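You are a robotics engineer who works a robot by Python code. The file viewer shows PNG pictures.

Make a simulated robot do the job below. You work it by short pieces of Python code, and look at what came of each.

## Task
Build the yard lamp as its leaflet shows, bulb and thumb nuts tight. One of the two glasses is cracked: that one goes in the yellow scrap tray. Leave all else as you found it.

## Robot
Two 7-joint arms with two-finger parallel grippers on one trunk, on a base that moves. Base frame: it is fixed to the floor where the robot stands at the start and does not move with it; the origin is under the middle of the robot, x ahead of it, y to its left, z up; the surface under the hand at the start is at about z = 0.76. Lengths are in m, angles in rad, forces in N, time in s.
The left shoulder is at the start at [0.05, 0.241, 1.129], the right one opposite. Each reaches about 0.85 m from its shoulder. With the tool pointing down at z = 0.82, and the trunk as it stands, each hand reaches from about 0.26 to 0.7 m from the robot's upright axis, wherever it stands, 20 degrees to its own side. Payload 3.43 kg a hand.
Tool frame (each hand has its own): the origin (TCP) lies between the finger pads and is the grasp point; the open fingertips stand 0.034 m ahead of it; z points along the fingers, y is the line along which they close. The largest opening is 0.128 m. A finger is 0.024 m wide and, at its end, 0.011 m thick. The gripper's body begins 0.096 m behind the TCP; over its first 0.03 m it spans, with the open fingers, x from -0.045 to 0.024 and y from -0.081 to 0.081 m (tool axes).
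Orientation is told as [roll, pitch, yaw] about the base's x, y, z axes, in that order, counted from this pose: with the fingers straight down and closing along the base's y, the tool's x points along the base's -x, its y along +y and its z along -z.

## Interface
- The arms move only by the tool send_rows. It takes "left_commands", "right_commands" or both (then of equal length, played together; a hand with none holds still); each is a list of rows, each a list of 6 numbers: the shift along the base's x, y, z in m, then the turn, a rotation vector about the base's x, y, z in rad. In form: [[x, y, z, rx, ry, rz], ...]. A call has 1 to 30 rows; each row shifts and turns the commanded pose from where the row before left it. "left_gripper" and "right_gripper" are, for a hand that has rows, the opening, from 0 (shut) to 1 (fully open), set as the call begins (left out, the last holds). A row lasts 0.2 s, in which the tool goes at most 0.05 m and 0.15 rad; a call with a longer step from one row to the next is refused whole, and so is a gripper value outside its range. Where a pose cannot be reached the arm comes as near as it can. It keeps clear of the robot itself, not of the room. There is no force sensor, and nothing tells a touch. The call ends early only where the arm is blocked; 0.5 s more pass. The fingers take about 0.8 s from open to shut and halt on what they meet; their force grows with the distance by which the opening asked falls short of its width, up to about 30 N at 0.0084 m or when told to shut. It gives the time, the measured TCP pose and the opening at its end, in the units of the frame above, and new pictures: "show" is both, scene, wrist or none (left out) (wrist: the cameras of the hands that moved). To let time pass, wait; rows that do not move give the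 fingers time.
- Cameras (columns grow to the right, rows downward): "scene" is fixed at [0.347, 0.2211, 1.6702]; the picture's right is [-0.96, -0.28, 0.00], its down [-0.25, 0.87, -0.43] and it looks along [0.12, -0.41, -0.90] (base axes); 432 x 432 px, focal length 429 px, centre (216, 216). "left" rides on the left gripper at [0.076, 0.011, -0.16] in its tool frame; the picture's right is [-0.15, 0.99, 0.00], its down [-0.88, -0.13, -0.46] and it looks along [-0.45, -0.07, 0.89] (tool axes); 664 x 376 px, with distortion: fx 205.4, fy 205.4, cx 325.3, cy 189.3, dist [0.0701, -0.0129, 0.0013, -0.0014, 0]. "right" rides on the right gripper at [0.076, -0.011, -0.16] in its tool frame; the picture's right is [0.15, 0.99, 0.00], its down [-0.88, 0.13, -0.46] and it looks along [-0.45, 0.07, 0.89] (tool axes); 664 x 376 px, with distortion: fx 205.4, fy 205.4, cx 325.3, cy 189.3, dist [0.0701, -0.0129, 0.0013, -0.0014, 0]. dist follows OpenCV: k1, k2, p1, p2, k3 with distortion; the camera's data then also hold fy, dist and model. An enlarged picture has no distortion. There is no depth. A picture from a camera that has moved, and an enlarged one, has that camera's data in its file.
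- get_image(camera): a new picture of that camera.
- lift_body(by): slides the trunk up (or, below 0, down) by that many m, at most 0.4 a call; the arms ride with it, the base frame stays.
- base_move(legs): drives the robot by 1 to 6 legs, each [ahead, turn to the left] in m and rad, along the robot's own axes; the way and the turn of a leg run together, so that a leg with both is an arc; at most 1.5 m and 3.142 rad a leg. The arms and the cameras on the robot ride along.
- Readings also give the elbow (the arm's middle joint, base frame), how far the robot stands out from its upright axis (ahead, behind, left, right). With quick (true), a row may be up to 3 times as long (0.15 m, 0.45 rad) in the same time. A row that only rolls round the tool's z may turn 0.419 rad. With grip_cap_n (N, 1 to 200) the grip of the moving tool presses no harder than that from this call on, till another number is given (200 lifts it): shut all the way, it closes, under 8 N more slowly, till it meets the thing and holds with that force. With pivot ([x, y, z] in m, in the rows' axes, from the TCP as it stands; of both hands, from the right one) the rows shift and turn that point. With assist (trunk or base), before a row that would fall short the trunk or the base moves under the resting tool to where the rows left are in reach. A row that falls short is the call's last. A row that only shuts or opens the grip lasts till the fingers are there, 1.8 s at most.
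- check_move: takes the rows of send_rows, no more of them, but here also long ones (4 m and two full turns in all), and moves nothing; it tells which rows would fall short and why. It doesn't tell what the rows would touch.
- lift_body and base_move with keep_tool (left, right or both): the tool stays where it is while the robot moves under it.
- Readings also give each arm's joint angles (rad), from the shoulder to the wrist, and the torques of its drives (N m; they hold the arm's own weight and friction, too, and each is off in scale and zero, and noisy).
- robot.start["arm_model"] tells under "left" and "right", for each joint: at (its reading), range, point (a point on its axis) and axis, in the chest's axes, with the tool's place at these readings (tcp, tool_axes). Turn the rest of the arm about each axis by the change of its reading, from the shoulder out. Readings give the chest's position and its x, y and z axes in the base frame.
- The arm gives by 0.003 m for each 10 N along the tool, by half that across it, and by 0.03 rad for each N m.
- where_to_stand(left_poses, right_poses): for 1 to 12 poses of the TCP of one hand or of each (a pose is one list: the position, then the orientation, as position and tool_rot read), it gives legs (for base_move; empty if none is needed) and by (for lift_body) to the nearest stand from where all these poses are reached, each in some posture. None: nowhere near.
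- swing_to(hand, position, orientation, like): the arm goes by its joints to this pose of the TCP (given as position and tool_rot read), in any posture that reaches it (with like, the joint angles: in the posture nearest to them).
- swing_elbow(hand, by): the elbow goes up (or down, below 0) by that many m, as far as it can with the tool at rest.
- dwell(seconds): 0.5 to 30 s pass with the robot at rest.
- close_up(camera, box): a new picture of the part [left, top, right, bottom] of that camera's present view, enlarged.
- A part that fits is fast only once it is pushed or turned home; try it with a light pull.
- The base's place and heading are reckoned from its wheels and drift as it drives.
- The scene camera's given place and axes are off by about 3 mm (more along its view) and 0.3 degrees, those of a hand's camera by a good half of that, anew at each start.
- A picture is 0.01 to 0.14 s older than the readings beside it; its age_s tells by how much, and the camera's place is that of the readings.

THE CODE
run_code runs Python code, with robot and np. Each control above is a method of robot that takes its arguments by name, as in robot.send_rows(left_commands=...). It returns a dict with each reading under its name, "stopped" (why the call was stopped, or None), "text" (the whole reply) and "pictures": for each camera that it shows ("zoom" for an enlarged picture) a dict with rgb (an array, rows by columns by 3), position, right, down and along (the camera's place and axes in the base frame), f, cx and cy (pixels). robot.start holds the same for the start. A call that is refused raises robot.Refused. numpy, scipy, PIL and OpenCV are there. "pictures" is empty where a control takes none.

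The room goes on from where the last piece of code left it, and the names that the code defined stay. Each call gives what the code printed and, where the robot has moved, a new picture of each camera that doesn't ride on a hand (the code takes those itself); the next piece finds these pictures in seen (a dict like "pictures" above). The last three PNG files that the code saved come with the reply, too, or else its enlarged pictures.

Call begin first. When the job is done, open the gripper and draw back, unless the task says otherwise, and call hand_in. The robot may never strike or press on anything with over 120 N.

Request:
begin()

```text
The code runs in /workdir/runs/start0.
clock: 0.0
left_position: [0.4906, 0.1334, 0.955]
left_tool_rot: [0.001, -0.002, 0.001]
left_width: 0.1282
left_joint angles: [1.576, 0.527, -1.382, 1.581, 1.576, -1.761, 1.056]
left_joint torques: [15.02, 0.41, 6.7, 0.05, -0.03, -0.04, 0.01]
left_elbow: [0.3288, 0.3813, 1.1333]
right_position: [0.6076, -0.0988, 0.9362]
right_tool_rot: [0.0, 0.0, 0.001]
right_width: 0.1281
right_joint angles: [1.604, 0.141, -1.459, 0.799, -1.628, 1.677, -2.484]
right_joint torques: [19.08, 1.66, 5.22, 0.14, -0.22, -0.1, -0.02]
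right_elbow: [0.3595, -0.2628, 1.1411]
trunk travel left (down, up): [-0.3, 0.101]
robot x, y, heading: [0.001, 0.0011, -0.001]
stands out: [0.656, 0.28, 0.446, 0.331]
chest position: [-0.0, 0.0003, 1.1287]
chest axes: [[1.0, 0.0, 0.0], [0.0, 1.0, 0.0], [0.0, 0.0, 1.0]]
at 0 s; pictures: scene
```

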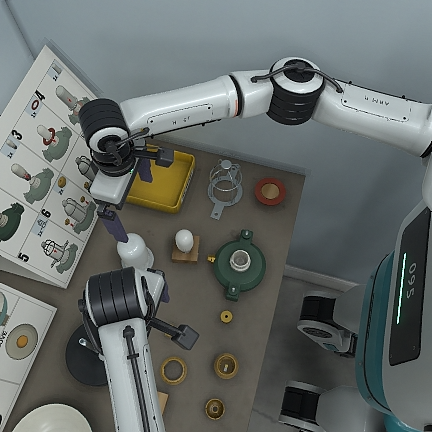

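```python
from PIL import Image
import cv2, json
print(robot.start.keys())
print(robot.start['arm_model'])
def sv(p,name,s=1):
    im=Image.fromarray(p['rgb'] if isinstance(p,dict) else p)
    if s!=1: im=im.resize((int(im.width*s),int(im.height*s)),Image.LANCZOS)
    im.save(name)
for c in ['left','right','scene']:
    r=robot.get_image(camera=c)
    p=r['pictures'][c]
    print({k:v for k,v in p.items() if k!='rgb'})
    sv(p,c+'.png',2)
```

```text
dict_keys(['stopped', 'text', 'clock', 'left_position', 'left_tool_rot', 'left_width', 'left_joint angles', 'left_joint torques', 'left_elbow', 'right_position', 'right_tool_rot', 'right_width', 'right_joint angles', 'right_joint torques', 'right_elbow', 'trunk travel left (down, up)', 'robot x, y, heading', 'stands out', 'chest position', 'chest axes', 'pictures', 'arm_model'])
{'left': {'at': [1.57516, 0.52709, -1.383, 1.58109, 1.57656, -1.76069, 1.05645], 'range': [[-1.15192, 2.96706], [-0.40143, 2.56563], [-2.56563, 2.56563], [0.03491, 2.51327], [-2.86234, 2.86234], [-2.00713, 2.00713], [-3.00197, 3.00197]], 'point': [[0.05, 0.1768, 0.0], [0.05, 0.2412, 0.0], [0.1304, 0.2879, 0.0004], [0.3278, 0.3801, 0.005], [0.3917, 0.308, 0.0232], [0.4905, 0.1337, 0.0617], [0.4905, 0.1337, 0.0067]], 'axis': [[0.0, -1.0, 0.0], [-0.0044, 0.0, 1.0], [-0.8643, -0.503, -0.0038], [0.0983, -0.1614, -0.982], [-0.4845, 0.8542, -0.1888], [-0.8698, -0.4934, 0.0], [-0.0001, 0.0, 1.0]], 'slides': [False, False, False, False, False, False, False], 'tcp': [0.4905, 0.1337, -0.1743], 'tool_axes': [[-1.0, -0.0017, -0.0001], [-0.0017, 1.0, 0.0], [0.0001, 0.0, -1.0]]}, 'right': {'at': [1.60466, 0.14155, -1.45857, 0.79988, -1.62874, 1.67761, -2.4843], 'range': [[-1.15192, 2.96706], [-0.40143, 2.56563], [-2.56563, 2.56563], [0.03491, 2.51327], [-2.86234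, 2.86234], [-2.00713, 2.00713], [-3.00197, 3.00197]], 'point': [[0.05, -0.1767, 0.0], [0.05, -0.2411, 0.0], [0.142, -0.2543, 0.0031], [0.3595, -0.2652, 0.0127], [0.4473, -0.2226, 0.0218], [0.6079, -0.0987, 0.0436], [0.6079, -0.0987, -0.0114]], 'axis': [[0.0, -1.0, 0.0], [0.0338, 0.0, -0.9994], [0.9894, -0.141, 0.0334], [-0.0493, -0.1108, 0.9926], [0.7872, 0.6074, 0.1069], [-0.6109, 0.7917, -0.0004], [0.0005, -0.0001, -1.0]], 'slides': [False, False, False, False, False, False, False], 'tcp': [0.608, -0.0987, -0.1924], 'tool_axes': [[-1.0, 0.0001, -0.0005], [0.0001, 1.0, -0.0001], [0.0005, -0.0001, -1.0]]}}
{'position': array([0.4152, 0.1449, 1.1134]), 'right': array([1.440e-01, 9.896e-01, 9.000e-04]), 'down': array([ 0.881 , -0.1287,  0.4552]), 'along': array([ 0.4506, -0.0648, -0.8904]), 'f': 205.4, 'cx': 325.3, 'cy': 189.3, 'fy': 205.4, 'dist': array([ 0.0701, -0.0129,  0.0013, -0.0014,  0.    ]), 'model': 'radial', 'age_s': 0.019}
{'position': array([ 0.5317, -0.1082,  1.0956]), 'right': array([-1.461e-01,  9.892e-01, -8.000e-04]), 'down': array([0.8811, 0.1305, 0.4545]), 'along': array([ 0.4497,  0.0657, -0.8907]), 'f': 205.4, 'cx': 325.3, 'cy': 189.3, 'fy': 205.4, 'dist': array([ 0.0701, -0.0129,  0.0013, -0.0014,  0.    ]), 'model': 'radial', 'age_s': 0.023}
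{'position': array([0.347 , 0.2211, 1.6702]), 'right': array([-0.9608, -0.2771,  0.    ]), 'down': array([-0.2503,  0.8678, -0.4292]), 'along': array([ 0.1189, -0.4124, -0.9032]), 'f': 429.1, 'cx': 216.0, 'cy': 216.0, 'age_s': 0.038}
at 0 s; pictures: left.png, right.png, scene.png
```

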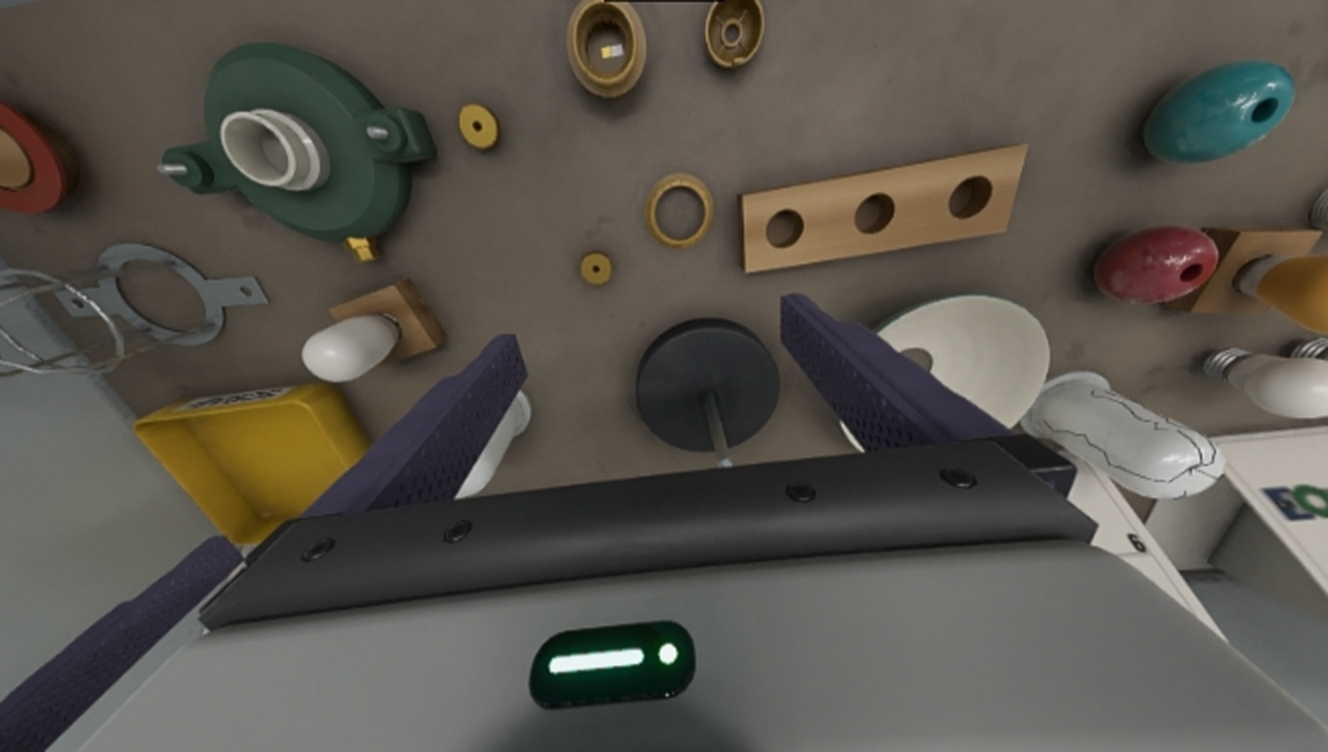

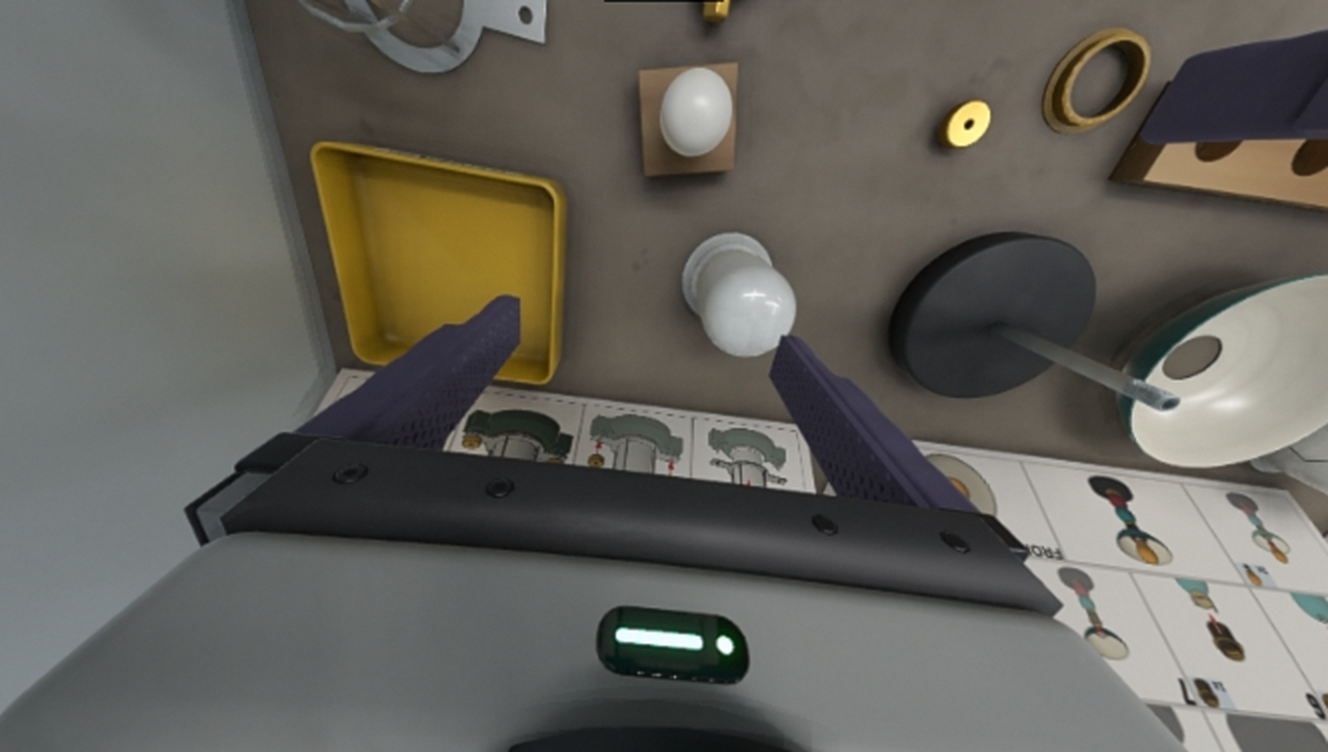

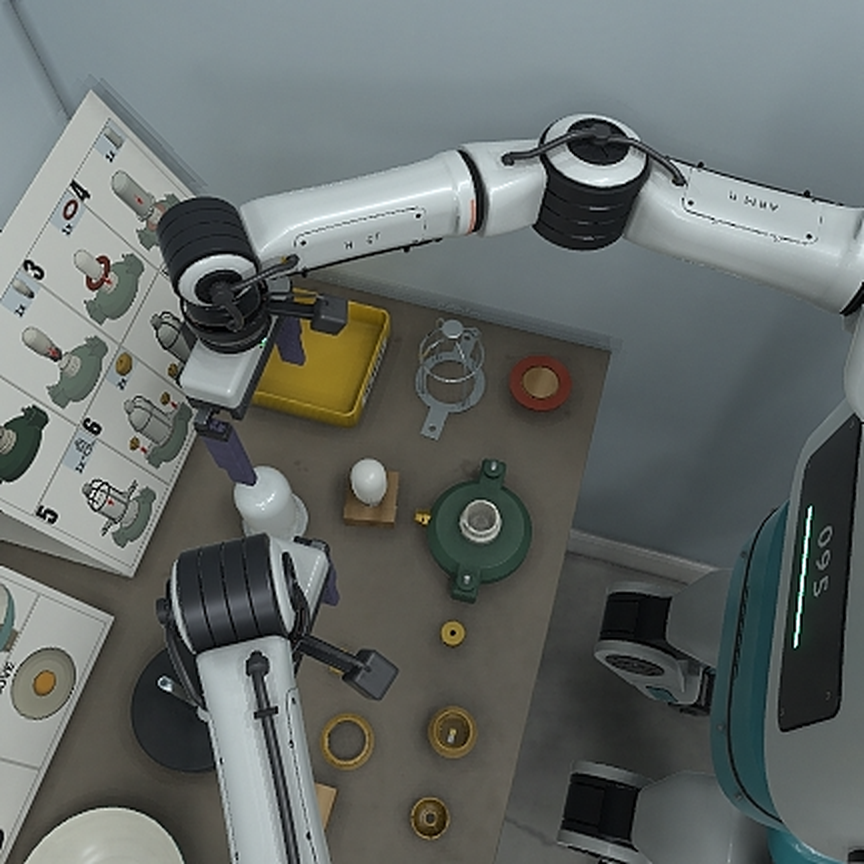

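```python
def zoom(cam,box,name=None,s=1):
    r=robot.close_up(camera=cam,box=box)
    p=r['pictures']['zoom']
    if name: sv(p,name,s)
    return p
p=zoom('scene',[0,30,140,170],'z1.png');print(p['rgb'].shape,{k:v for k,v in p.items() if k!='rgb'})
p=zoom('scene',[0,160,140,300],'z2.png')
p=zoom('scene',[160,140,320,300],'z3.png')
```

```text
(432, 432, 3) {'position': array([0.347 , 0.2211, 1.6702]), 'right': array([-0.9608, -0.2771,  0.    ]), 'down': array([-0.2503,  0.8678, -0.4292]), 'along': array([ 0.1189, -0.4124, -0.9032]), 'f': 1324.1, 'cx': 666.5, 'cy': 573.9, 'age_s': 0.038}
at 0 s; pictures: z1.png, z2.png, z3.png
```

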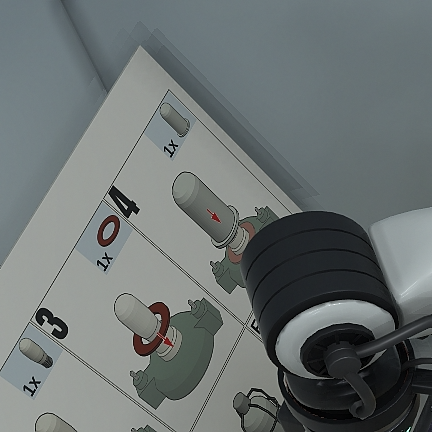

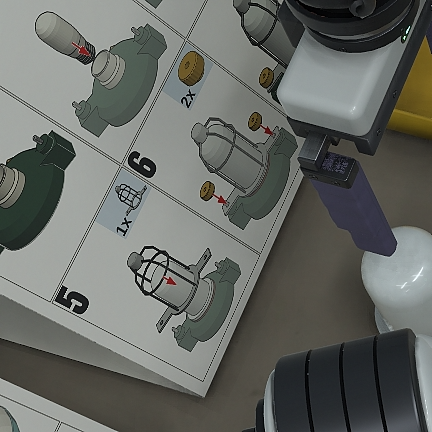

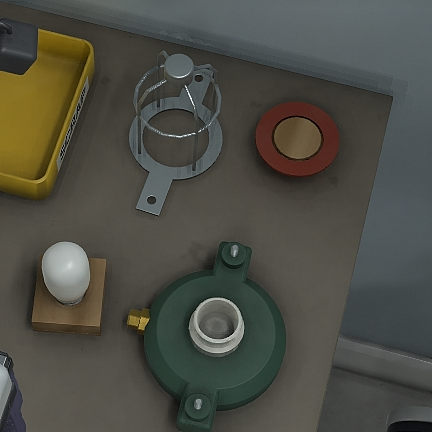

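```python
from scipy.spatial.transform import Rotation as Rot
np.set_printoptions(precision=4,suppress=True,linewidth=150)
R0=np.diag([-1.,1,-1])
def Rof(rpy): return Rot.from_euler('xyz',rpy).as_matrix()@R0
def rpyof(R): return Rot.from_matrix(R@R0).as_euler('xyz')
ST={}
def upd(r):
    for k,v in r.items():
        if k not in('pictures','text','arm_model'): ST[k]=v
    return r
upd(robot.start)
def ray(p,u,v):
    if 'dist' in p and p.get('dist') is not None:
        K=np.array([[p['f'],0,p['cx']],[0,p.get('fy',p['f']),p['cy']],[0,0,1]])
        x,y=cv2.undistortPointsIter(np.array([[[u,v]]],float),K,np.array(p['dist']),None,None,(cv2.TERM_CRITERIA_COUNT|cv2.TERM_CRITERIA_EPS,50,1e-9))[0,0]
    else: x,y=(u-p['cx'])/p['f'],(v-p['cy'])/p['f']
    d=np.array(p['along'])+x*np.array(p['right'])+y*np.array(p['down'])
    return np.array(p['position']),d/np.linalg.norm(d)
def onz(p,u,v,z):
    o,d=ray(p,u,v); return o+d*(z-o[2])/d[2]
def proj(p,X):
    X=np.atleast_2d(X)-np.array(p['position'])
    c=np.stack([X@np.array(p['right']),X@np.array(p['down']),X@np.array(p['along'])],1)
    x,y=c[:,0]/c[:,2],c[:,1]/c[:,2]
    if p.get('dist') is not None:
        k1,k2,p1,p2,k3=p['dist'];r2=x*x+y*y;g=1+k1*r2+k2*r2**2+k3*r2**3
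        x,y=x*g+2*p1*x*y+p2*(r2+2*x*x),y*g+p1*(r2+2*y*y)+2*p2*x*y
    return np.stack([x*p['f']+p['cx'],y*p.get('fy',p['f'])+p['cy']],1)
def tri(obs):
    A=np.zeros((3,3));b=np.zeros(3);L=[]
    for p,u,v in obs:
        o,d=ray(p,u,v);M=np.eye(3)-np.outer(d,d);A+=M;b+=M@o;L.append((M,o))
    X=np.linalg.solve(A,b)
    return X,np.array([np.linalg.norm(M@(X-o)) for M,o in L])
S0=robot.get_image(camera='scene')['pictures']['scene']
L0=robot.get_image(camera='left')['pictures']['left']
R0p=robot.get_image(camera='right')['pictures']['right']
for n,(u,v) in dict(base=(480,535),nut1=(452,633),gasket=(541,383),cage=(450,382),bulb=(371,500),glass=(276,515),corner=(610,350),edge=(495,860),wall=(320,280),lf1=(135,576),lf2=(92,90)).items():
    print(n,onz(S0,u/2,v/2,0.76))
print('nut1',tri([(S0,452/2,633/2),(L0,477/2,126/2)]))
print('nut2',tri([(R0p,968/2,124/2),(L0,595/2,268/2)]))
print('rod',tri([(R0p,1168/2,402/2),(S0,163/2,683/2)]))
print('studL',tri([(L0,372/2,132/2),(S0,467/2,578/2)]))
print('studR',tri([(L0,165/2,169/2),(S0,493/2,465/2)]))
print('sock',tri([(L0,257/2,147/2),(S0,480/2,517/2)]))
print('bulb',tri([(L0,337/2,352/2),(S0,368/2,478/2),(R0p,697/2,110/2)]))
print('glass',tri([(S0,262/2,492/2),(R0p,750/2,310/2)]))
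print('crack',onz(L0,1070/2,400/2,0.76))
```

```text
base [ 0.3805 -0.0876  0.76  ]
nut1 [0.3814 0.0256 0.76  ]
gasket [ 0.3586 -0.2939  0.76  ]
cage [ 0.4645 -0.2648  0.76  ]
bulb [ 0.5095 -0.0935  0.76  ]
glass [ 0.6065 -0.0468  0.76  ]
corner [ 0.2874 -0.3625  0.76  ]
edge [0.2847 0.2211 0.76  ]
wall [ 0.6646 -0.362   0.76  ]
lf1 [0.7291 0.0616 0.76  ]
lf2 [ 1.092 -0.585  0.76 ]
nut1 (array([0.379 , 0.0332, 0.7875]), array([0.0021, 0.0021]))
nut2 (array([0.4813, 0.0904, 0.7742]), array([0.0007, 0.0007]))
rod (array([0.6046, 0.1676, 0.9027]), array([0.0011, 0.0011]))
studL (array([ 0.378 , -0.0197,  0.8151]), array([0.0018, 0.0018]))
studR (array([ 0.3831, -0.1487,  0.8157]), array([0.0021, 0.0021]))
sock (array([ 0.3802, -0.0836,  0.8236]), array([0.0032, 0.0032]))
bulb (array([ 0.5036, -0.0885,  0.8397]), array([0.0024, 0.0022, 0.0003]))
glass (array([ 0.5999, -0.0379,  0.8557]), array([0.0016, 0.0016]))
crack [0.6731 0.5076 0.76  ]
at 0 s; pictures: none, as the robot has not moved
```

```python
CMD={h:[np.array(ST[h+'_position'],float),Rof(ST[h+'_tool_rot'])] for h in('left','right')}
def pose(h): return np.array(ST[h+'_position'],float),Rof(ST[h+'_tool_rot'])
def mkrows(h,pos,R,v=0.04,w=0.12,n=None):
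    p0,Rr=CMD[h]
    d=np.array(pos,float)-p0; rv=Rot.from_matrix(R@Rr.T).as_rotvec()
    if n is None: n=max(1,int(np.ceil(max(np.linalg.norm(d)/v,np.linalg.norm(rv)/w)-1e-9)))
    return [list(map(float,np.r_[d,rv]/n))]*n
def rep(h):
    print(h,'pos',np.array(ST[h+'_position']),'rot',np.array(ST[h+'_tool_rot']),'w',ST[h+'_width'],'q',ST[h+'_joint angles'],'t',ST['clock'])
def send(h,rows,grip=None,**kw):
    r=None
    for i in range(0,len(rows),30):
        a={h+'_commands':rows[i:i+30]}
        if grip is not None: a[h+'_gripper']=float(grip)
        r=upd(robot.send_rows(**a,**kw))
        for x in rows[i:i+30]:
            CMD[h][0]=CMD[h][0]+np.array(x[:3]); CMD[h][1]=Rot.from_rotvec(x[3:]).as_matrix()@CMD[h][1]
        if r['stopped']:
            print('STOPPED',r['stopped']); print(r['text']); CMD[h]=list(pose(h)); break
    return r
def go(h,pos=None,rpy=None,grip=None,v=0.04,w=0.12,q=False,R=None,**kw):
    if pos is None: pos=CMD[h][0]
    if R is None: R=CMD[h][1] if rpy is None else Rof(rpy)
    r=send(h,mkrows(h,pos,R,v,w),grip,**kw)
    if not q: rep(h)
    return r
def chk(h,pos,rpy):
    r=robot.check_move(**{h+'_commands':mkrows(h,pos,Rof(rpy),0.1,0.3)}); print(r['text'])
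def pic(c,name=None,s=2):
    p=robot.get_image(camera=c)['pictures'][c]
    if name: sv(p,name,s)
    return p
chk('right',[0.60,-0.12,1.03],[0,-0.6,0])
r=go('right',[0.60,-0.12,1.03],[0,-0.6,0]); print(r['text'])
p=pic('right','r.png')
```

```text
every row is in reach
STOPPED stopped in row 4 (right hand): the arm was blocked; the commanded pose is now the measured one
clock: 1.2
left_position: [0.4911, 0.1347, 0.9549]
left_tool_rot: [0.0, -0.002, 0.001]
left_width: 0.1282
left_joint angles: [1.576, 0.527, -1.382, 1.581, 1.576, -1.761, 1.056]
left_joint torques: [15.31, 0.05, 6.6, 0.04, -0.03, -0.04, 0.01]
left_elbow: [0.3288, 0.3813, 1.1333]
right_position: [0.6043, -0.1053, 0.9669]
right_tool_rot: [-0.006, -0.202, 0.006]
right_width: 0.1281
right_joint angles: [1.644, 0.311, -1.461, 1.171, -1.714, 1.59, -2.293]
right_joint torques: [18.69, 3.42, 6.78, -0.37, -0.36, -0.29, -0.14]
right_elbow: [0.3502, -0.3189, 1.1539]
right joints allow a turn about the tool's z of: [5.411, -0.698]
trunk travel left (down, up): [-0.3, 0.101]
robot x, y, heading: [0.001, 0.0012, -0.001]
stands out: [0.629, 0.28, 0.447, 0.382]
chest position: [-0.0005, 0.0005, 1.1278]
chest axes: [[1.0, 0.0002, 0.0001], [-0.0002, 1.0, -0.001], [-0.0001, 0.001, 1.0]]
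stopped in row 4 (right hand): the arm was blocked; the commanded pose is now the measured one
right pos [ 0.6043 -0.1053  0.9669] rot [-0.006 -0.202  0.006] w 0.1281 q [1.644, 0.311, -1.461, 1.171, -1.714, 1.59, -2.293] t 1.2
clock: 1.2
left_position: [0.4911, 0.1347, 0.9549]
left_tool_rot: [0.0, -0.002, 0.001]
left_width: 0.1282
left_joint angles: [1.576, 0.527, -1.382, 1.581, 1.576, -1.761, 1.056]
left_joint torques: [15.31, 0.05, 6.6, 0.04, -0.03, -0.04, 0.01]
left_elbow: [0.3288, 0.3813, 1.1333]
right_position: [0.6043, -0.1053, 0.9669]
right_tool_rot: [-0.006, -0.202, 0.006]
right_width: 0.1281
right_joint angles: [1.644, 0.311, -1.461, 1.171, -1.714, 1.59, -2.293]
right_joint torques: [18.69, 3.42, 6.78, -0.37, -0.36, -0.29, -0.14]
right_elbow: [0.3502, -0.3189, 1.1539]
right joints allow a turn about the tool's z of: [5.411, -0.698]
trunk travel left (down, up): [-0.3, 0.101]
robot x, y, heading: [0.001, 0.0012, -0.001]
stands out: [0.629, 0.28, 0.447, 0.382]
chest position: [-0.0005, 0.0005, 1.1278]
chest axes: [[1.0, 0.0002, 0.0001], [-0.0002, 1.0, -0.001], [-0.0001, 0.001, 1.0]]
stopped in row 4 (right hand): the arm was blocked; the commanded pose is now the measured one
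at 1 s; pictures: scene, r.png
```

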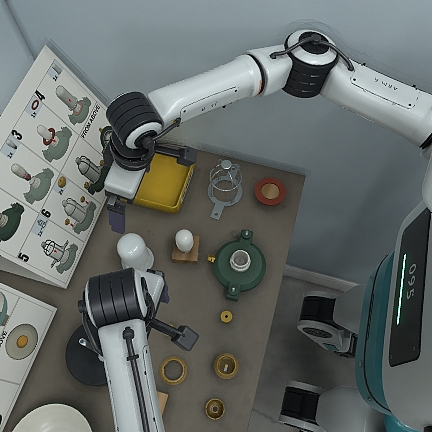

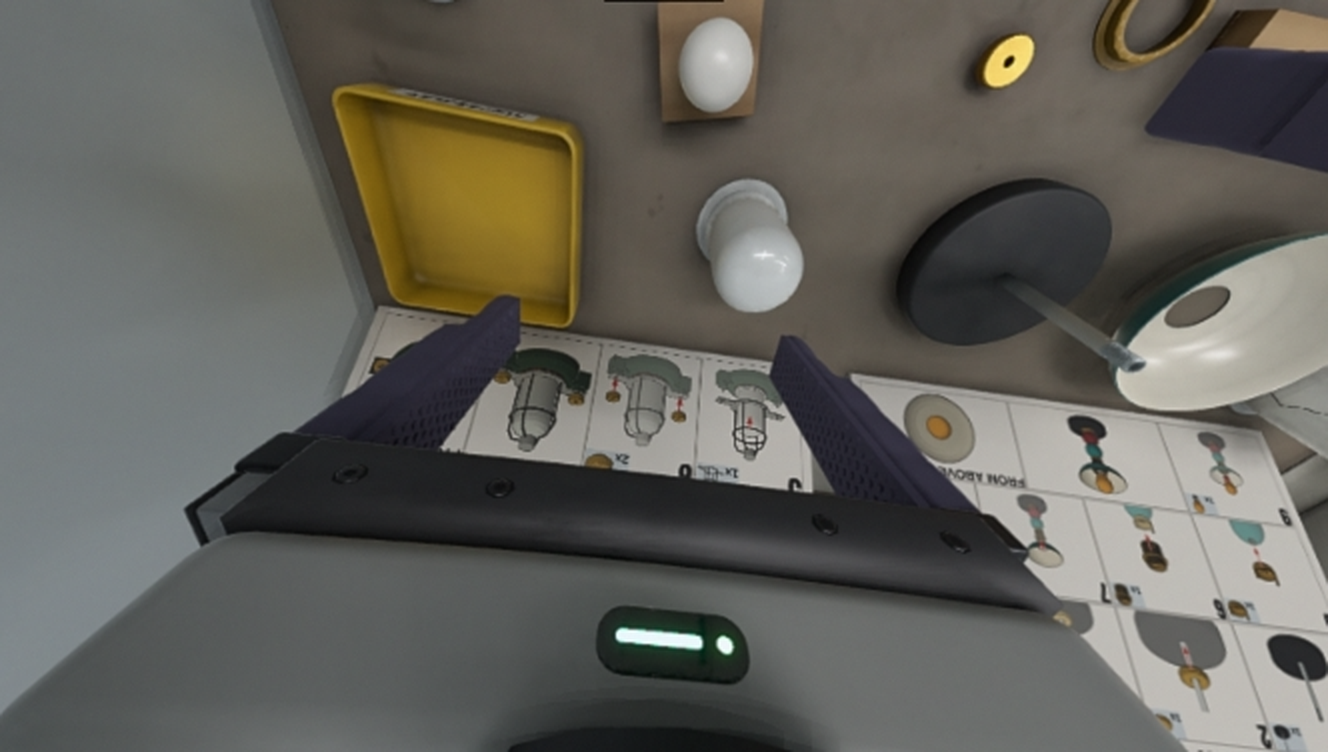

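```python
AM=robot.start['arm_model']
def fk(h,q,chest=None):
    m=AM[h];T=np.eye(4);pts=[];axs=[]
    for i in range(7):
        a=np.array(m['axis'][i]);a=a/np.linalg.norm(a);p=np.array(m['point'][i])
        pts.append(T[:3,:3]@p+T[:3,3]);axs.append(T[:3,:3]@a)
        Ri=Rot.from_rotvec(a*(q[i]-m['at'][i])).as_matrix()
        Ti=np.eye(4);Ti[:3,:3]=Ri;Ti[:3,3]=p-Ri@p;T=T@Ti
    P=T[:3,:3]@np.array(m['tcp'])+T[:3,3];Rr=T[:3,:3]@np.array(m['tool_axes']).T
    c=np.array(ST['chest position']) if chest is None else np.array(chest)
    A=np.array(ST['chest axes']).T
    return A@P+c,A@Rr,np.array(pts)@A.T+c,np.array(axs)@A.T
P,Rr,pts,_=fk('right',ST['right_joint angles']);print(P,rpyof(Rr),pts)
S=pic('scene')
print('floor/wall',onz(S,330,290,0.0),onz(S,290,280,0.0))
zoom('scene',[260,200,400,340],'z1.png')
zoom('scene',[240,0,380,140],'z2.png')
```

```text
[ 0.6049 -0.1048  0.9656] [-0.0058 -0.2025  0.0041] [[ 0.0495 -0.1762  1.128 ]
 [ 0.0495 -0.2406  1.128 ]
 [ 0.1378 -0.2691  1.1345]
 [ 0.3498 -0.3165  1.1523]
 [ 0.4266 -0.2572  1.1667]
 [ 0.5574 -0.1036  1.1968]
 [ 0.5685 -0.1039  1.1429]]
floor/wall [ 0.0402 -0.3538  0.    ] [ 0.2017 -0.3501  0.    ]
at 1 s; pictures: z1.png, z2.png
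```

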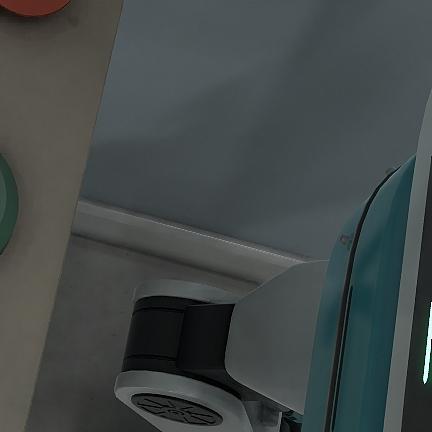

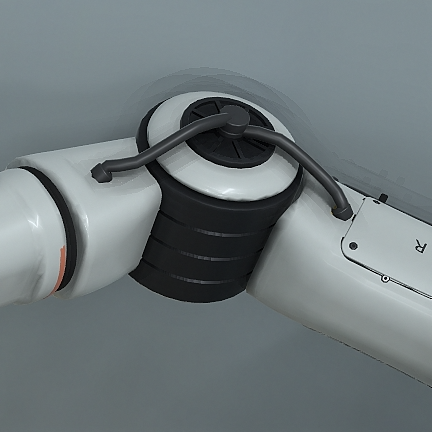

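```python
go('right',[0.615,-0.0988,0.955],[0,-0.1,0],v=0.02)
print(ST['right_elbow'],ST['stands out'])
r=upd(robot.swing_elbow(hand='right',by=0.10));print(r['text'])
```

```text
right pos [ 0.6153 -0.0989  0.9549] rot [ 0.003 -0.094 -0.006] w 0.1281 q [1.632, 0.194, -1.457, 0.913, -1.658, 1.634, -2.419] t 1.8
[0.3569, -0.2807, 1.1508] [0.651, 0.28, 0.446, 0.348]
clock: 3.4
left_position: [0.491, 0.1334, 0.9544]
left_tool_rot: [0.001, -0.002, 0.001]
left_width: 0.1282
left_joint angles: [1.578, 0.527, -1.382, 1.58, 1.58, -1.763, 1.056]
left_joint torques: [15.49, 0.06, 6.8, 0.01, 0.01, -0.05, 0.02]
left_elbow: [0.3293, 0.3812, 1.132]
right_position: [0.616, -0.0987, 0.9546]
right_tool_rot: [0.004, -0.098, -0.007]
right_width: 0.1281
right_joint angles: [1.998, 0.073, -2.327, 0.918, -0.831, 1.258, -2.541]
right_joint torques: [17.95, 3.04, 4.28, -4.48, -0.35, -0.05, -0.01]
right_elbow: [0.3387, -0.2481, 1.2429]
trunk travel left (down, up): [-0.3, 0.101]
robot x, y, heading: [0.001, 0.0011, -0.001]
stands out: [0.651, 0.28, 0.446, 0.323]
chest position: [0.0006, -0.0001, 1.1275]
chest axes: [[1.0, 0.0, 0.0001], [0.0, 1.0, -0.0002], [-0.0001, 0.0002, 1.0]]
at 3 s; pictures: scene
```

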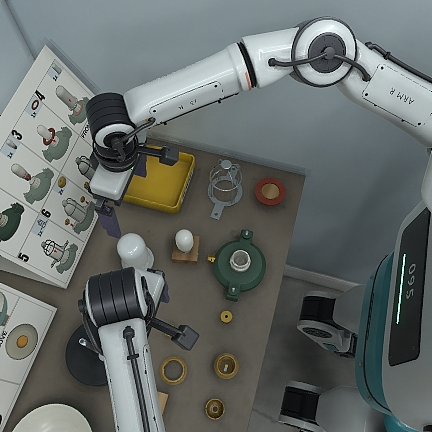

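```python
from scipy.optimize import least_squares
def ik(h,pos,R,q0,chest=None,elb=None,we=0.05):
    rg=np.array(AM[h]['range']);lo,hi=rg[:,0]+0.03,rg[:,1]-0.03
    def f(q):
        P,Rr,pts,_=fk(h,q,chest)
        e=[P-pos,0.3*Rot.from_matrix(Rr@R.T).as_rotvec()]
        if elb is not None: e.append(we*(pts[3]-elb))
        else: e.append(1e-3*(q-q0))
        return np.concatenate(e)
    s=least_squares(f,np.clip(q0,lo+1e-3,hi-1e-3),bounds=(lo,hi),max_nfev=60)
    P,Rr,pts,_=fk(h,s.x,chest)
    return s.x,np.linalg.norm(P-pos),np.linalg.norm(Rot.from_matrix(Rr@R.T).as_rotvec()),pts[3]
qR=np.array(ST['right_joint angles']);qL=np.array(ST['left_joint angles'])
for n,pos in dict(gasket=[0.36,-0.28,0.80],cage=[0.46,-0.25,0.86],base=[0.38,-0.085,0.85],basehi=[0.38,-0.085,1.0],tray=[0.6,-0.24,0.87]).items():
  for cz in(1.0,1.129,1.22):
    for nm,elb,q0 in(('up',[0.2,-0.1,1.5],[2.2,0.2,-2.4,1.6,-0.6,1.0,-1.5]),('dn',[0.15,-0.2,0.7],[0.5,0,0,1.6,-2.8,1.9,-1.0]),('dn2',[0.15,-0.2,0.7],[0.5,0,0,1.6,0,-1.9,1.0])):
        q,e,er,el=ik('right',np.array(pos),Rof([0,0,0]),np.array(q0),[0,0,cz],np.array(elb),0.02)
        print('R',n,cz,nm,q.round(2),round(e,3),round(er,3),el.round(3))
    q,e,er,el=ik('left',np.array(pos),Rof([0,0,0]),qL,[0,0,cz])
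    print('  L',n,cz,q.round(2),round(e,3),round(er,3),el.round(3))
```

```text
R gasket 1.0 up [ 2.5   0.98 -2.54  2.19 -1.25  1.21 -2.23] 0.0 0.001 [ 0.173 -0.492  1.136]
R gasket 1.0 dn [ 0.97  1.05 -0.74  2.19 -1.64  1.98 -2.13] 0.0 0.0 [ 0.196 -0.503  0.919]
R gasket 1.0 dn2 [ 0.97  1.05 -0.74  2.19  1.5  -1.98  1.01] 0.0 0.0 [ 0.196 -0.503  0.919]
  L gasket 1.0 [ 1.68 -0.37 -1.57  1.19  1.67 -1.43  1.56] 0.056 0.146 [0.33 0.11 1.03]
R gasket 1.129 up [ 2.08  0.95 -2.54  2.15 -1.61  0.97 -2.07] 0.0 0.001 [ 0.224 -0.486  1.207]
R gasket 1.129 dn [ 0.35  0.8  -0.41  2.15 -2.17  1.98 -2.39] 0.0 0.0 [ 0.144 -0.458  0.928]
R gasket 1.129 dn2 [ 0.35  0.8  -0.41  2.15  0.97 -1.98  0.75] 0.0 0.0 [ 0.143 -0.458  0.928]
  L gasket 1.129 [ 1.27 -0.37 -1.57  1.16  1.26 -1.41  1.53] 0.057 0.147 [0.319 0.11  1.045]
R gasket 1.22 up [ 1.79  0.85 -2.54  2.   -1.81  0.79 -1.96] 0.0 0.0 [ 0.262 -0.466  1.251]
R gasket 1.22 dn [ 0.06  0.39 -0.14  2.   -2.71  1.98 -2.84] 0.0 0.001 [ 0.087 -0.356  0.934]
R gasket 1.22 dn2 [ 0.06  0.39 -0.14  2.    0.43 -1.98  0.3 ] 0.0 0.001 [ 0.087 -0.356  0.934]
  L gasket 1.22 [ 1.02 -0.37 -1.57  1.06  1.01 -1.34  1.45] 0.061 0.155 [0.29  0.11  1.072]
R cage 1.0 up [ 2.47  0.61 -2.54  1.75 -0.89  1.2  -2.49] 0.0 0.0 [ 0.225 -0.409  1.194]
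R cage 1.0 dn [ 1.43  0.82 -1.07  1.75 -1.6   1.98 -2.23] 0.0 0.0 [ 0.274 -0.455  0.978]
R cage 1.0 dn2 [ 1.43  0.82 -1.07  1.75  1.54 -1.98  0.91] 0.0 0.0 [ 0.274 -0.455  0.978]
  L cage 1.0 [ 1.8  -0.37 -1.57  0.9   1.78 -1.5   1.27] 0.053 0.138 [0.324 0.11  1.064]
R cage 1.129 up [ 2.18  0.63 -2.54  1.8  -1.14  0.96 -2.35] 0.0 0.0 [ 0.271 -0.414  1.262]
R cage 1.129 dn [ 0.88  0.71 -0.74  1.8  -2.03  1.98 -2.37] 0.0 0.0 [ 0.248 -0.432  0.985]
R cage 1.129 dn2 [ 0.88  0.71 -0.74  1.8   1.11 -1.98  0.77] 0.0 0.0 [ 0.248 -0.432  0.985]
  L cage 1.129 [ 1.48 -0.37 -1.57  0.92  1.48 -1.42  1.29] 0.051 0.132 [0.33  0.11  1.104]
R cage 1.22 up [ 1.94  0.59 -2.54  1.72 -1.29  0.81 -2.28] 0.0 0.0 [ 0.302 -0.405  1.299]
R cage 1.22 dn [ 0.54  0.49 -0.46  1.72 -2.45  1.98 -2.62] 0.0 0.001 [ 0.209 -0.378  0.991]
R cage 1.22 dn2 [ 0.54  0.49 -0.46  1.72  0.69 -1.98  0.52] 0.0 0.001 [ 0.209 -0.378  0.991]
  L cage 1.22 [ 1.26 -0.37 -1.57  0.87  1.27 -1.33  1.26] 0.055 0.141 [0.318 0.11  1.135]
R base 1.0 up [ 2.66  0.08 -2.54  1.95 -0.44  0.87 -2.32] 0.0 0.0 [ 0.209 -0.255  1.266]
R base 1.0 dn [ 1.43  0.44 -1.12  1.95 -1.55  1.98 -1.66] 0.0 0.0 [ 0.336 -0.358  0.967]
R base 1.0 dn2 [ 1.43  0.44 -1.12  1.95  1.59 -1.98  1.48] 0.0 0.0 [ 0.336 -0.358  0.967]
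  L base 1.0 [ 1.65 -0.04 -1.38  1.51  1.64 -1.76  1.56] 0.0 0.0 [0.358 0.209 1.029]
R base 1.129 up [ 2.29  0.08 -2.54  1.98 -0.91  0.64 -1.96] 0.0 0.0 [ 0.295 -0.253  1.32 ]
R base 1.129 dn [ 0.98  0.42 -1.06  1.98 -2.    1.98 -1.81] 0.0 0.0 [ 0.296 -0.352  0.975]
R base 1.129 dn2 [ 0.98  0.42 -1.06  1.98  1.14 -1.98  1.33] 0.0 0.0 [ 0.296 -0.352  0.975]
  L base 1.129 [ 1.4  -0.02 -1.53  1.54  1.4  -1.61  1.55] 0.0 0.0 [0.355 0.214 1.077]
R base 1.22 up [ 1.99  0.09 -2.54  1.89 -1.31  0.61 -1.69] 0.0 0.0 [ 0.34  -0.256  1.33 ]
R base 1.22 dn [ 0.6   0.32 -0.89  1.89 -2.42  1.98 -2.08] 0.0 0.0 [ 0.23  -0.324  0.981]
R base 1.22 dn2 [ 0.6   0.32 -0.89  1.89  0.72 -1.98  1.06] 0.0 0.0 [ 0.23  -0.324  0.981]
  L base 1.22 [ 1.23 -0.03 -1.62  1.45  1.24 -1.49  1.5 ] 0.0 0.0 [0.341 0.212 1.117]
R basehi 1.0 up [ 2.9   0.09 -2.54  1.69 -0.22  1.3  -2.5 ] 0.0 0.0 [ 0.141 -0.257  1.297]
R basehi 1.0 dn [ 1.94  0.42 -1.24  1.69 -1.15  1.98 -1.73] 0.0 0.0 [ 0.319 -0.351  1.11 ]
R basehi 1.0 dn2 [ 1.94  0.42 -1.24  1.69  1.99 -1.98  1.41] 0.0 0.0 [ 0.319 -0.351  1.11 ]
  L basehi 1.0 [ 1.95 -0.11 -1.24  1.23  1.86 -1.95  1.46] 0.0 0.0 [0.332 0.188 1.12 ]
R basehi 1.129 up [ 2.7   0.08 -2.54  1.93 -0.39  0.92 -2.36] 0.0 0.0 [ 0.197 -0.255  1.403]
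R basehi 1.129 dn [ 1.49  0.44 -1.13  1.93 -1.49  1.98 -1.65] 0.0 0.0 [ 0.338 -0.357  1.116]
R basehi 1.129 dn2 [ 1.49  0.44 -1.13  1.93  1.65 -1.98  1.49] 0.0 0.0 [ 0.338 -0.357  1.116]
  L basehi 1.129 [ 1.69 -0.05 -1.36  1.49  1.68 -1.78  1.56] 0.0 0.0 [0.356 0.208 1.171]
R basehi 1.22 up [ 2.47  0.07 -2.54  1.99 -0.66  0.71 -2.15] 0.0 0.0 [ 0.256 -0.253  1.452]
R basehi 1.22 dn [ 1.19  0.44 -1.1   1.99 -1.78  1.98 -1.71] 0.0 0.001 [ 0.321 -0.357  1.121]
R basehi 1.22 dn2 [ 1.19  0.44 -1.1   1.99  1.36 -1.98  1.43] 0.0 0.001 [ 0.321 -0.357  1.121]
  L basehi 1.22 [ 1.51 -0.03 -1.46  1.55  1.51 -1.68  1.57] 0.0 0.0 [0.359 0.213 1.204]
R tray 1.0 up [ 2.14  0.28 -2.54  0.96 -0.66  1.37 -2.84] 0.0 0.0 [ 0.312 -0.316  1.149]
R tray 1.0 dn [ 1.51  0.4  -1.    0.96 -1.95  1.98 -2.68] 0.0 0.0 [ 0.342 -0.347  0.994]
R tray 1.0 dn2 [ 1.51  0.4  -1.    0.96  1.19 -1.98  0.46] 0.0 0.0 [ 0.342 -0.347  0.994]
  L tray 1.0 [ 1.76 -0.37 -1.57  0.59  1.71 -1.44  0.97] 0.091 0.237 [0.326 0.11  1.053]
R tray 1.129 up [ 1.94  0.3  -2.54  1.03 -0.76  1.13 -2.79] 0.0 0.0 [ 0.335 -0.323  1.222]
R tray 1.129 dn [ 1.08  0.25 -0.47  1.03 -2.56  1.98 -2.86] 0.0 0.0 [ 0.326 -0.308  1.002]
R tray 1.129 dn2 [ 1.08  0.25 -0.47  1.03  0.58 -1.98  0.28] 0.0 0.0 [ 0.326 -0.308  1.002]
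  L tray 1.129 [ 1.51 -0.37 -1.57  0.61  1.51 -1.32  0.98] 0.088 0.224 [0.331 0.11  1.113]
R tray 1.22 up [ 1.74  0.27 -2.54  0.94 -0.79  1.   -2.8 ] 0.0 0.0 [ 0.35  -0.314  1.255]
R tray 1.22 dn [ 0.93  0.16 -0.32  0.95 -2.78  1.82 -2.97] 0.0 0.001 [ 0.307 -0.283  1.051]
R tray 1.22 dn2 [ 0.9  -0.04  0.07  0.95 -0.09 -1.84 -0.04] 0.0 0.001 [ 0.306 -0.231  1.044]
  L tray 1.22 [ 1.34 -0.37 -1.57  0.59  1.37 -1.21  0.97] 0.095 0.231 [0.324 0.11  1.156]
at 3 s; pictures: none, as the robot has not moved
```

```python
CMD['right']=list(pose('right'))
def gog(pos,rpy,grip=None,v=0.02,w=0.08,lim=-0.285,R=None):
    R=Rof(rpy) if R is None else R
    for row in mkrows('right',pos,R,v,w):
        r=send('right',[row],grip)
        print('  elbow',ST['right_elbow'],ST['stands out'][3],ST['right_joint angles'])
        if r['stopped'] or ST['right_elbow'][1]<lim: print('halt');break
    rep('right')
gog([0.635,-0.10,1.04],[0,-0.55,0])
p=pic('right','r.png')
```

```text
elbow [0.331, -0.2638, 1.2578] 0.336 [2.04, 0.113, -2.293, 1.023, -0.922, 1.194, -2.466]
  elbow [0.3265, -0.2723, 1.267] 0.348 [2.075, 0.154, -2.251, 1.103, -1.018, 1.157, -2.403]
  elbow [0.3224, -0.285, 1.2699] 0.36 [2.096, 0.197, -2.201, 1.178, -1.124, 1.129, -2.328]
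  elbow [0.3143, -0.2932, 1.2882] 0.366 [2.147, 0.216, -2.218, 1.258, -1.182, 1.066, -2.258]
halt
right pos [ 0.6289 -0.0993  1.0117] rot [-0.005 -0.404  0.003] w 0.1281 q [2.147, 0.216, -2.218, 1.258, -1.182, 1.066, -2.258] t 5.8
at 6 s; pictures: scene, r.png
```

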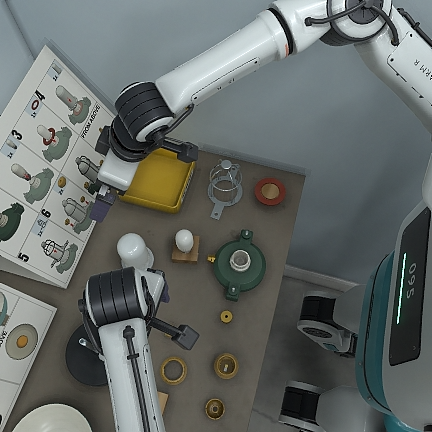

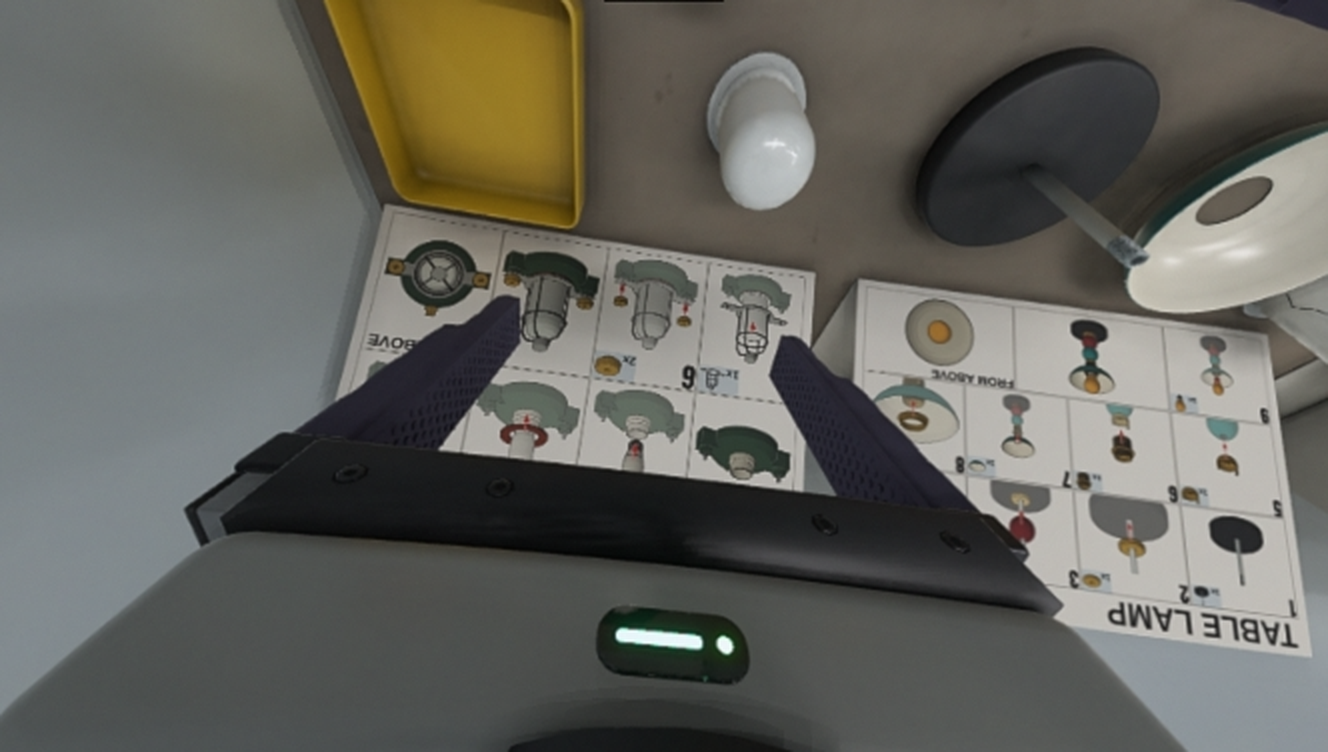

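```python
gog([0.745,-0.085,1.085],[0,-0.95,0],v=0.03,w=0.1,lim=-0.298)
p=pic('right','r.png')
z=zoom('right',[160,0,420,230]);sv(np.ascontiguousarray(z['rgb'][::-1,::-1]),'z1.png',2);print(z['rgb'].shape)
```

```text
elbow [0.3174, -0.2893, 1.2842] 0.365 [2.14, 0.213, -2.199, 1.243, -1.265, 1.031, -2.224]
  elbow [0.3139, -0.2885, 1.2814] 0.364 [2.133, 0.211, -2.192, 1.239, -1.365, 0.976, -2.171]
  elbow [0.3172, -0.2838, 1.284] 0.358 [2.135, 0.19, -2.21, 1.218, -1.435, 0.923, -2.126]
  elbow [0.3207, -0.2829, 1.2772] 0.358 [2.114, 0.19, -2.187, 1.203, -1.559, 0.887, -2.065]
  elbow [0.3187, -0.2752, 1.2763] 0.35 [2.11, 0.164, -2.206, 1.169, -1.639, 0.831, -2.007]
  elbow [0.3282, -0.276, 1.2679] 0.351 [2.068, 0.166, -2.164, 1.14, -1.792, 0.808, -1.937]
right pos [ 0.7459 -0.0838  1.0838] rot [-0.001 -0.953 -0.002] w 0.1281 q [2.068, 0.166, -2.164, 1.14, -1.792, 0.808, -1.937] t 9.6
(377, 664, 3)
at 10 s; pictures: scene, r.png, z1.png
```

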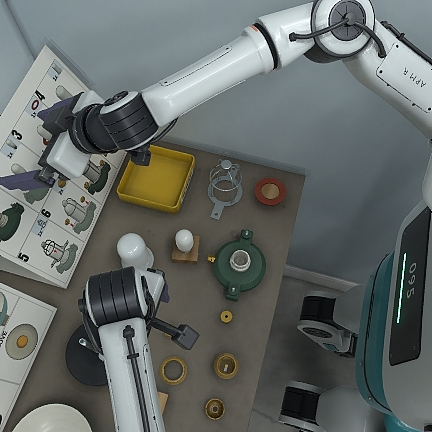

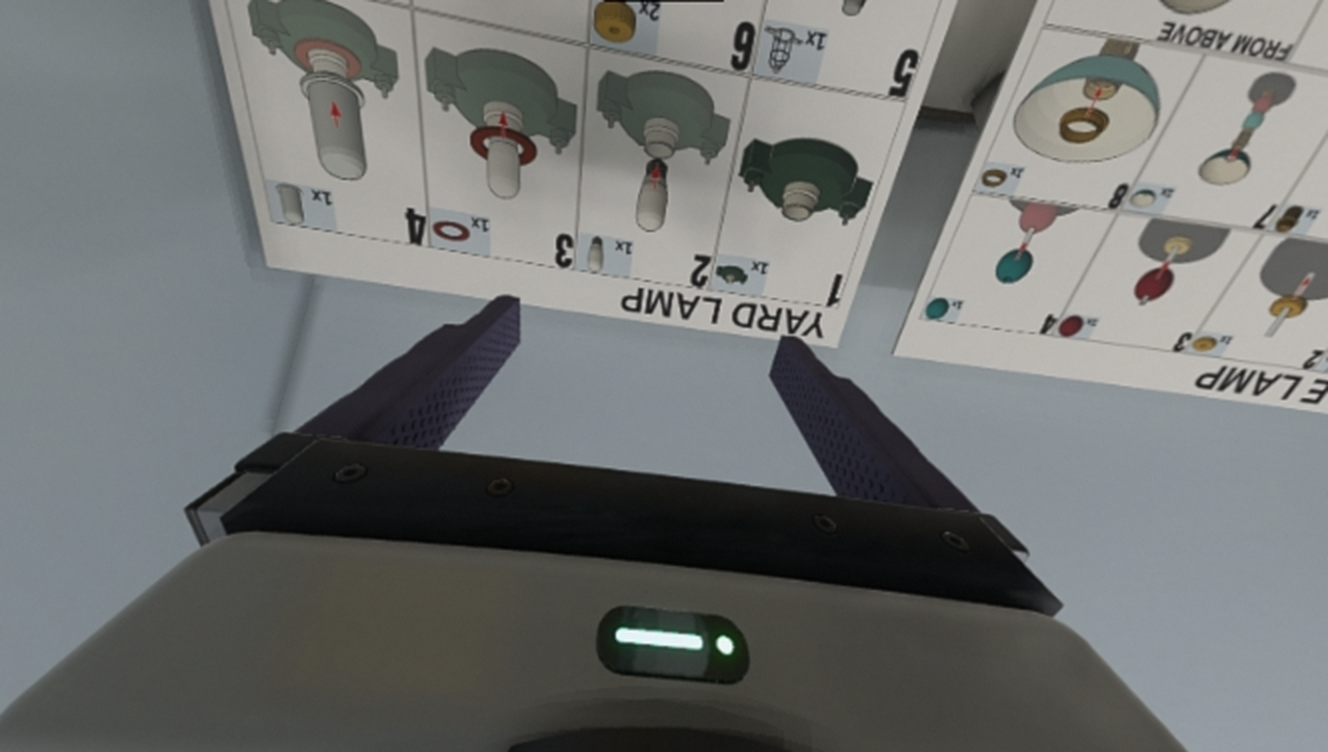

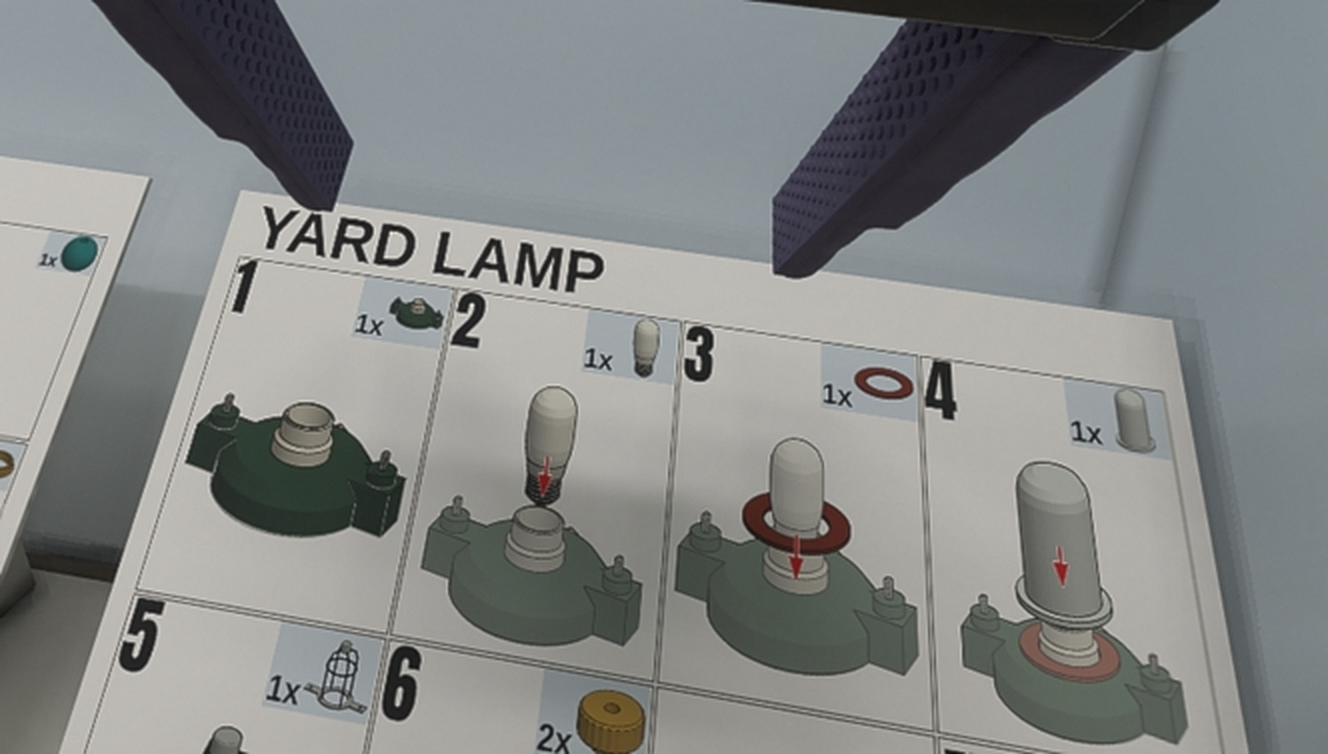

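```python
gog([0.69,-0.085,1.02],[0,-0.58,0],v=0.03,w=0.1,lim=-0.298)
def zs(cam,box,name,flip=True,s=2):
    z=zoom(cam,box); sv(np.ascontiguousarray(z['rgb'][::-1,::-1]) if flip else z['rgb'],name,s); return z
zs('right',[270,50,430,140],'z1.png')
zs('right',[160,30,320,130],'z2.png')
p=pic('right','r.png')
```

```text
elbow [0.3297, -0.278, 1.2644] 0.353 [2.056, 0.175, -2.138, 1.14, -1.698, 0.862, -2.023]
  elbow [0.3279, -0.2819, 1.2615] 0.355 [2.04, 0.183, -2.11, 1.131, -1.611, 0.923, -2.1]
  elbow [0.3308, -0.2808, 1.2539] 0.355 [2.021, 0.185, -2.087, 1.126, -1.546, 0.977, -2.152]
  elbow [0.3345, -0.2786, 1.2453] 0.354 [1.995, 0.183, -2.059, 1.096, -1.471, 1.042, -2.218]
right pos [ 0.6907 -0.0841  1.0176] rot [-0.001 -0.58   0.001] w 0.1281 q [1.995, 0.183, -2.059, 1.096, -1.471, 1.042, -2.218] t 12.0
at 12 s; pictures: scene, z1.png, z2.png, r.png
```

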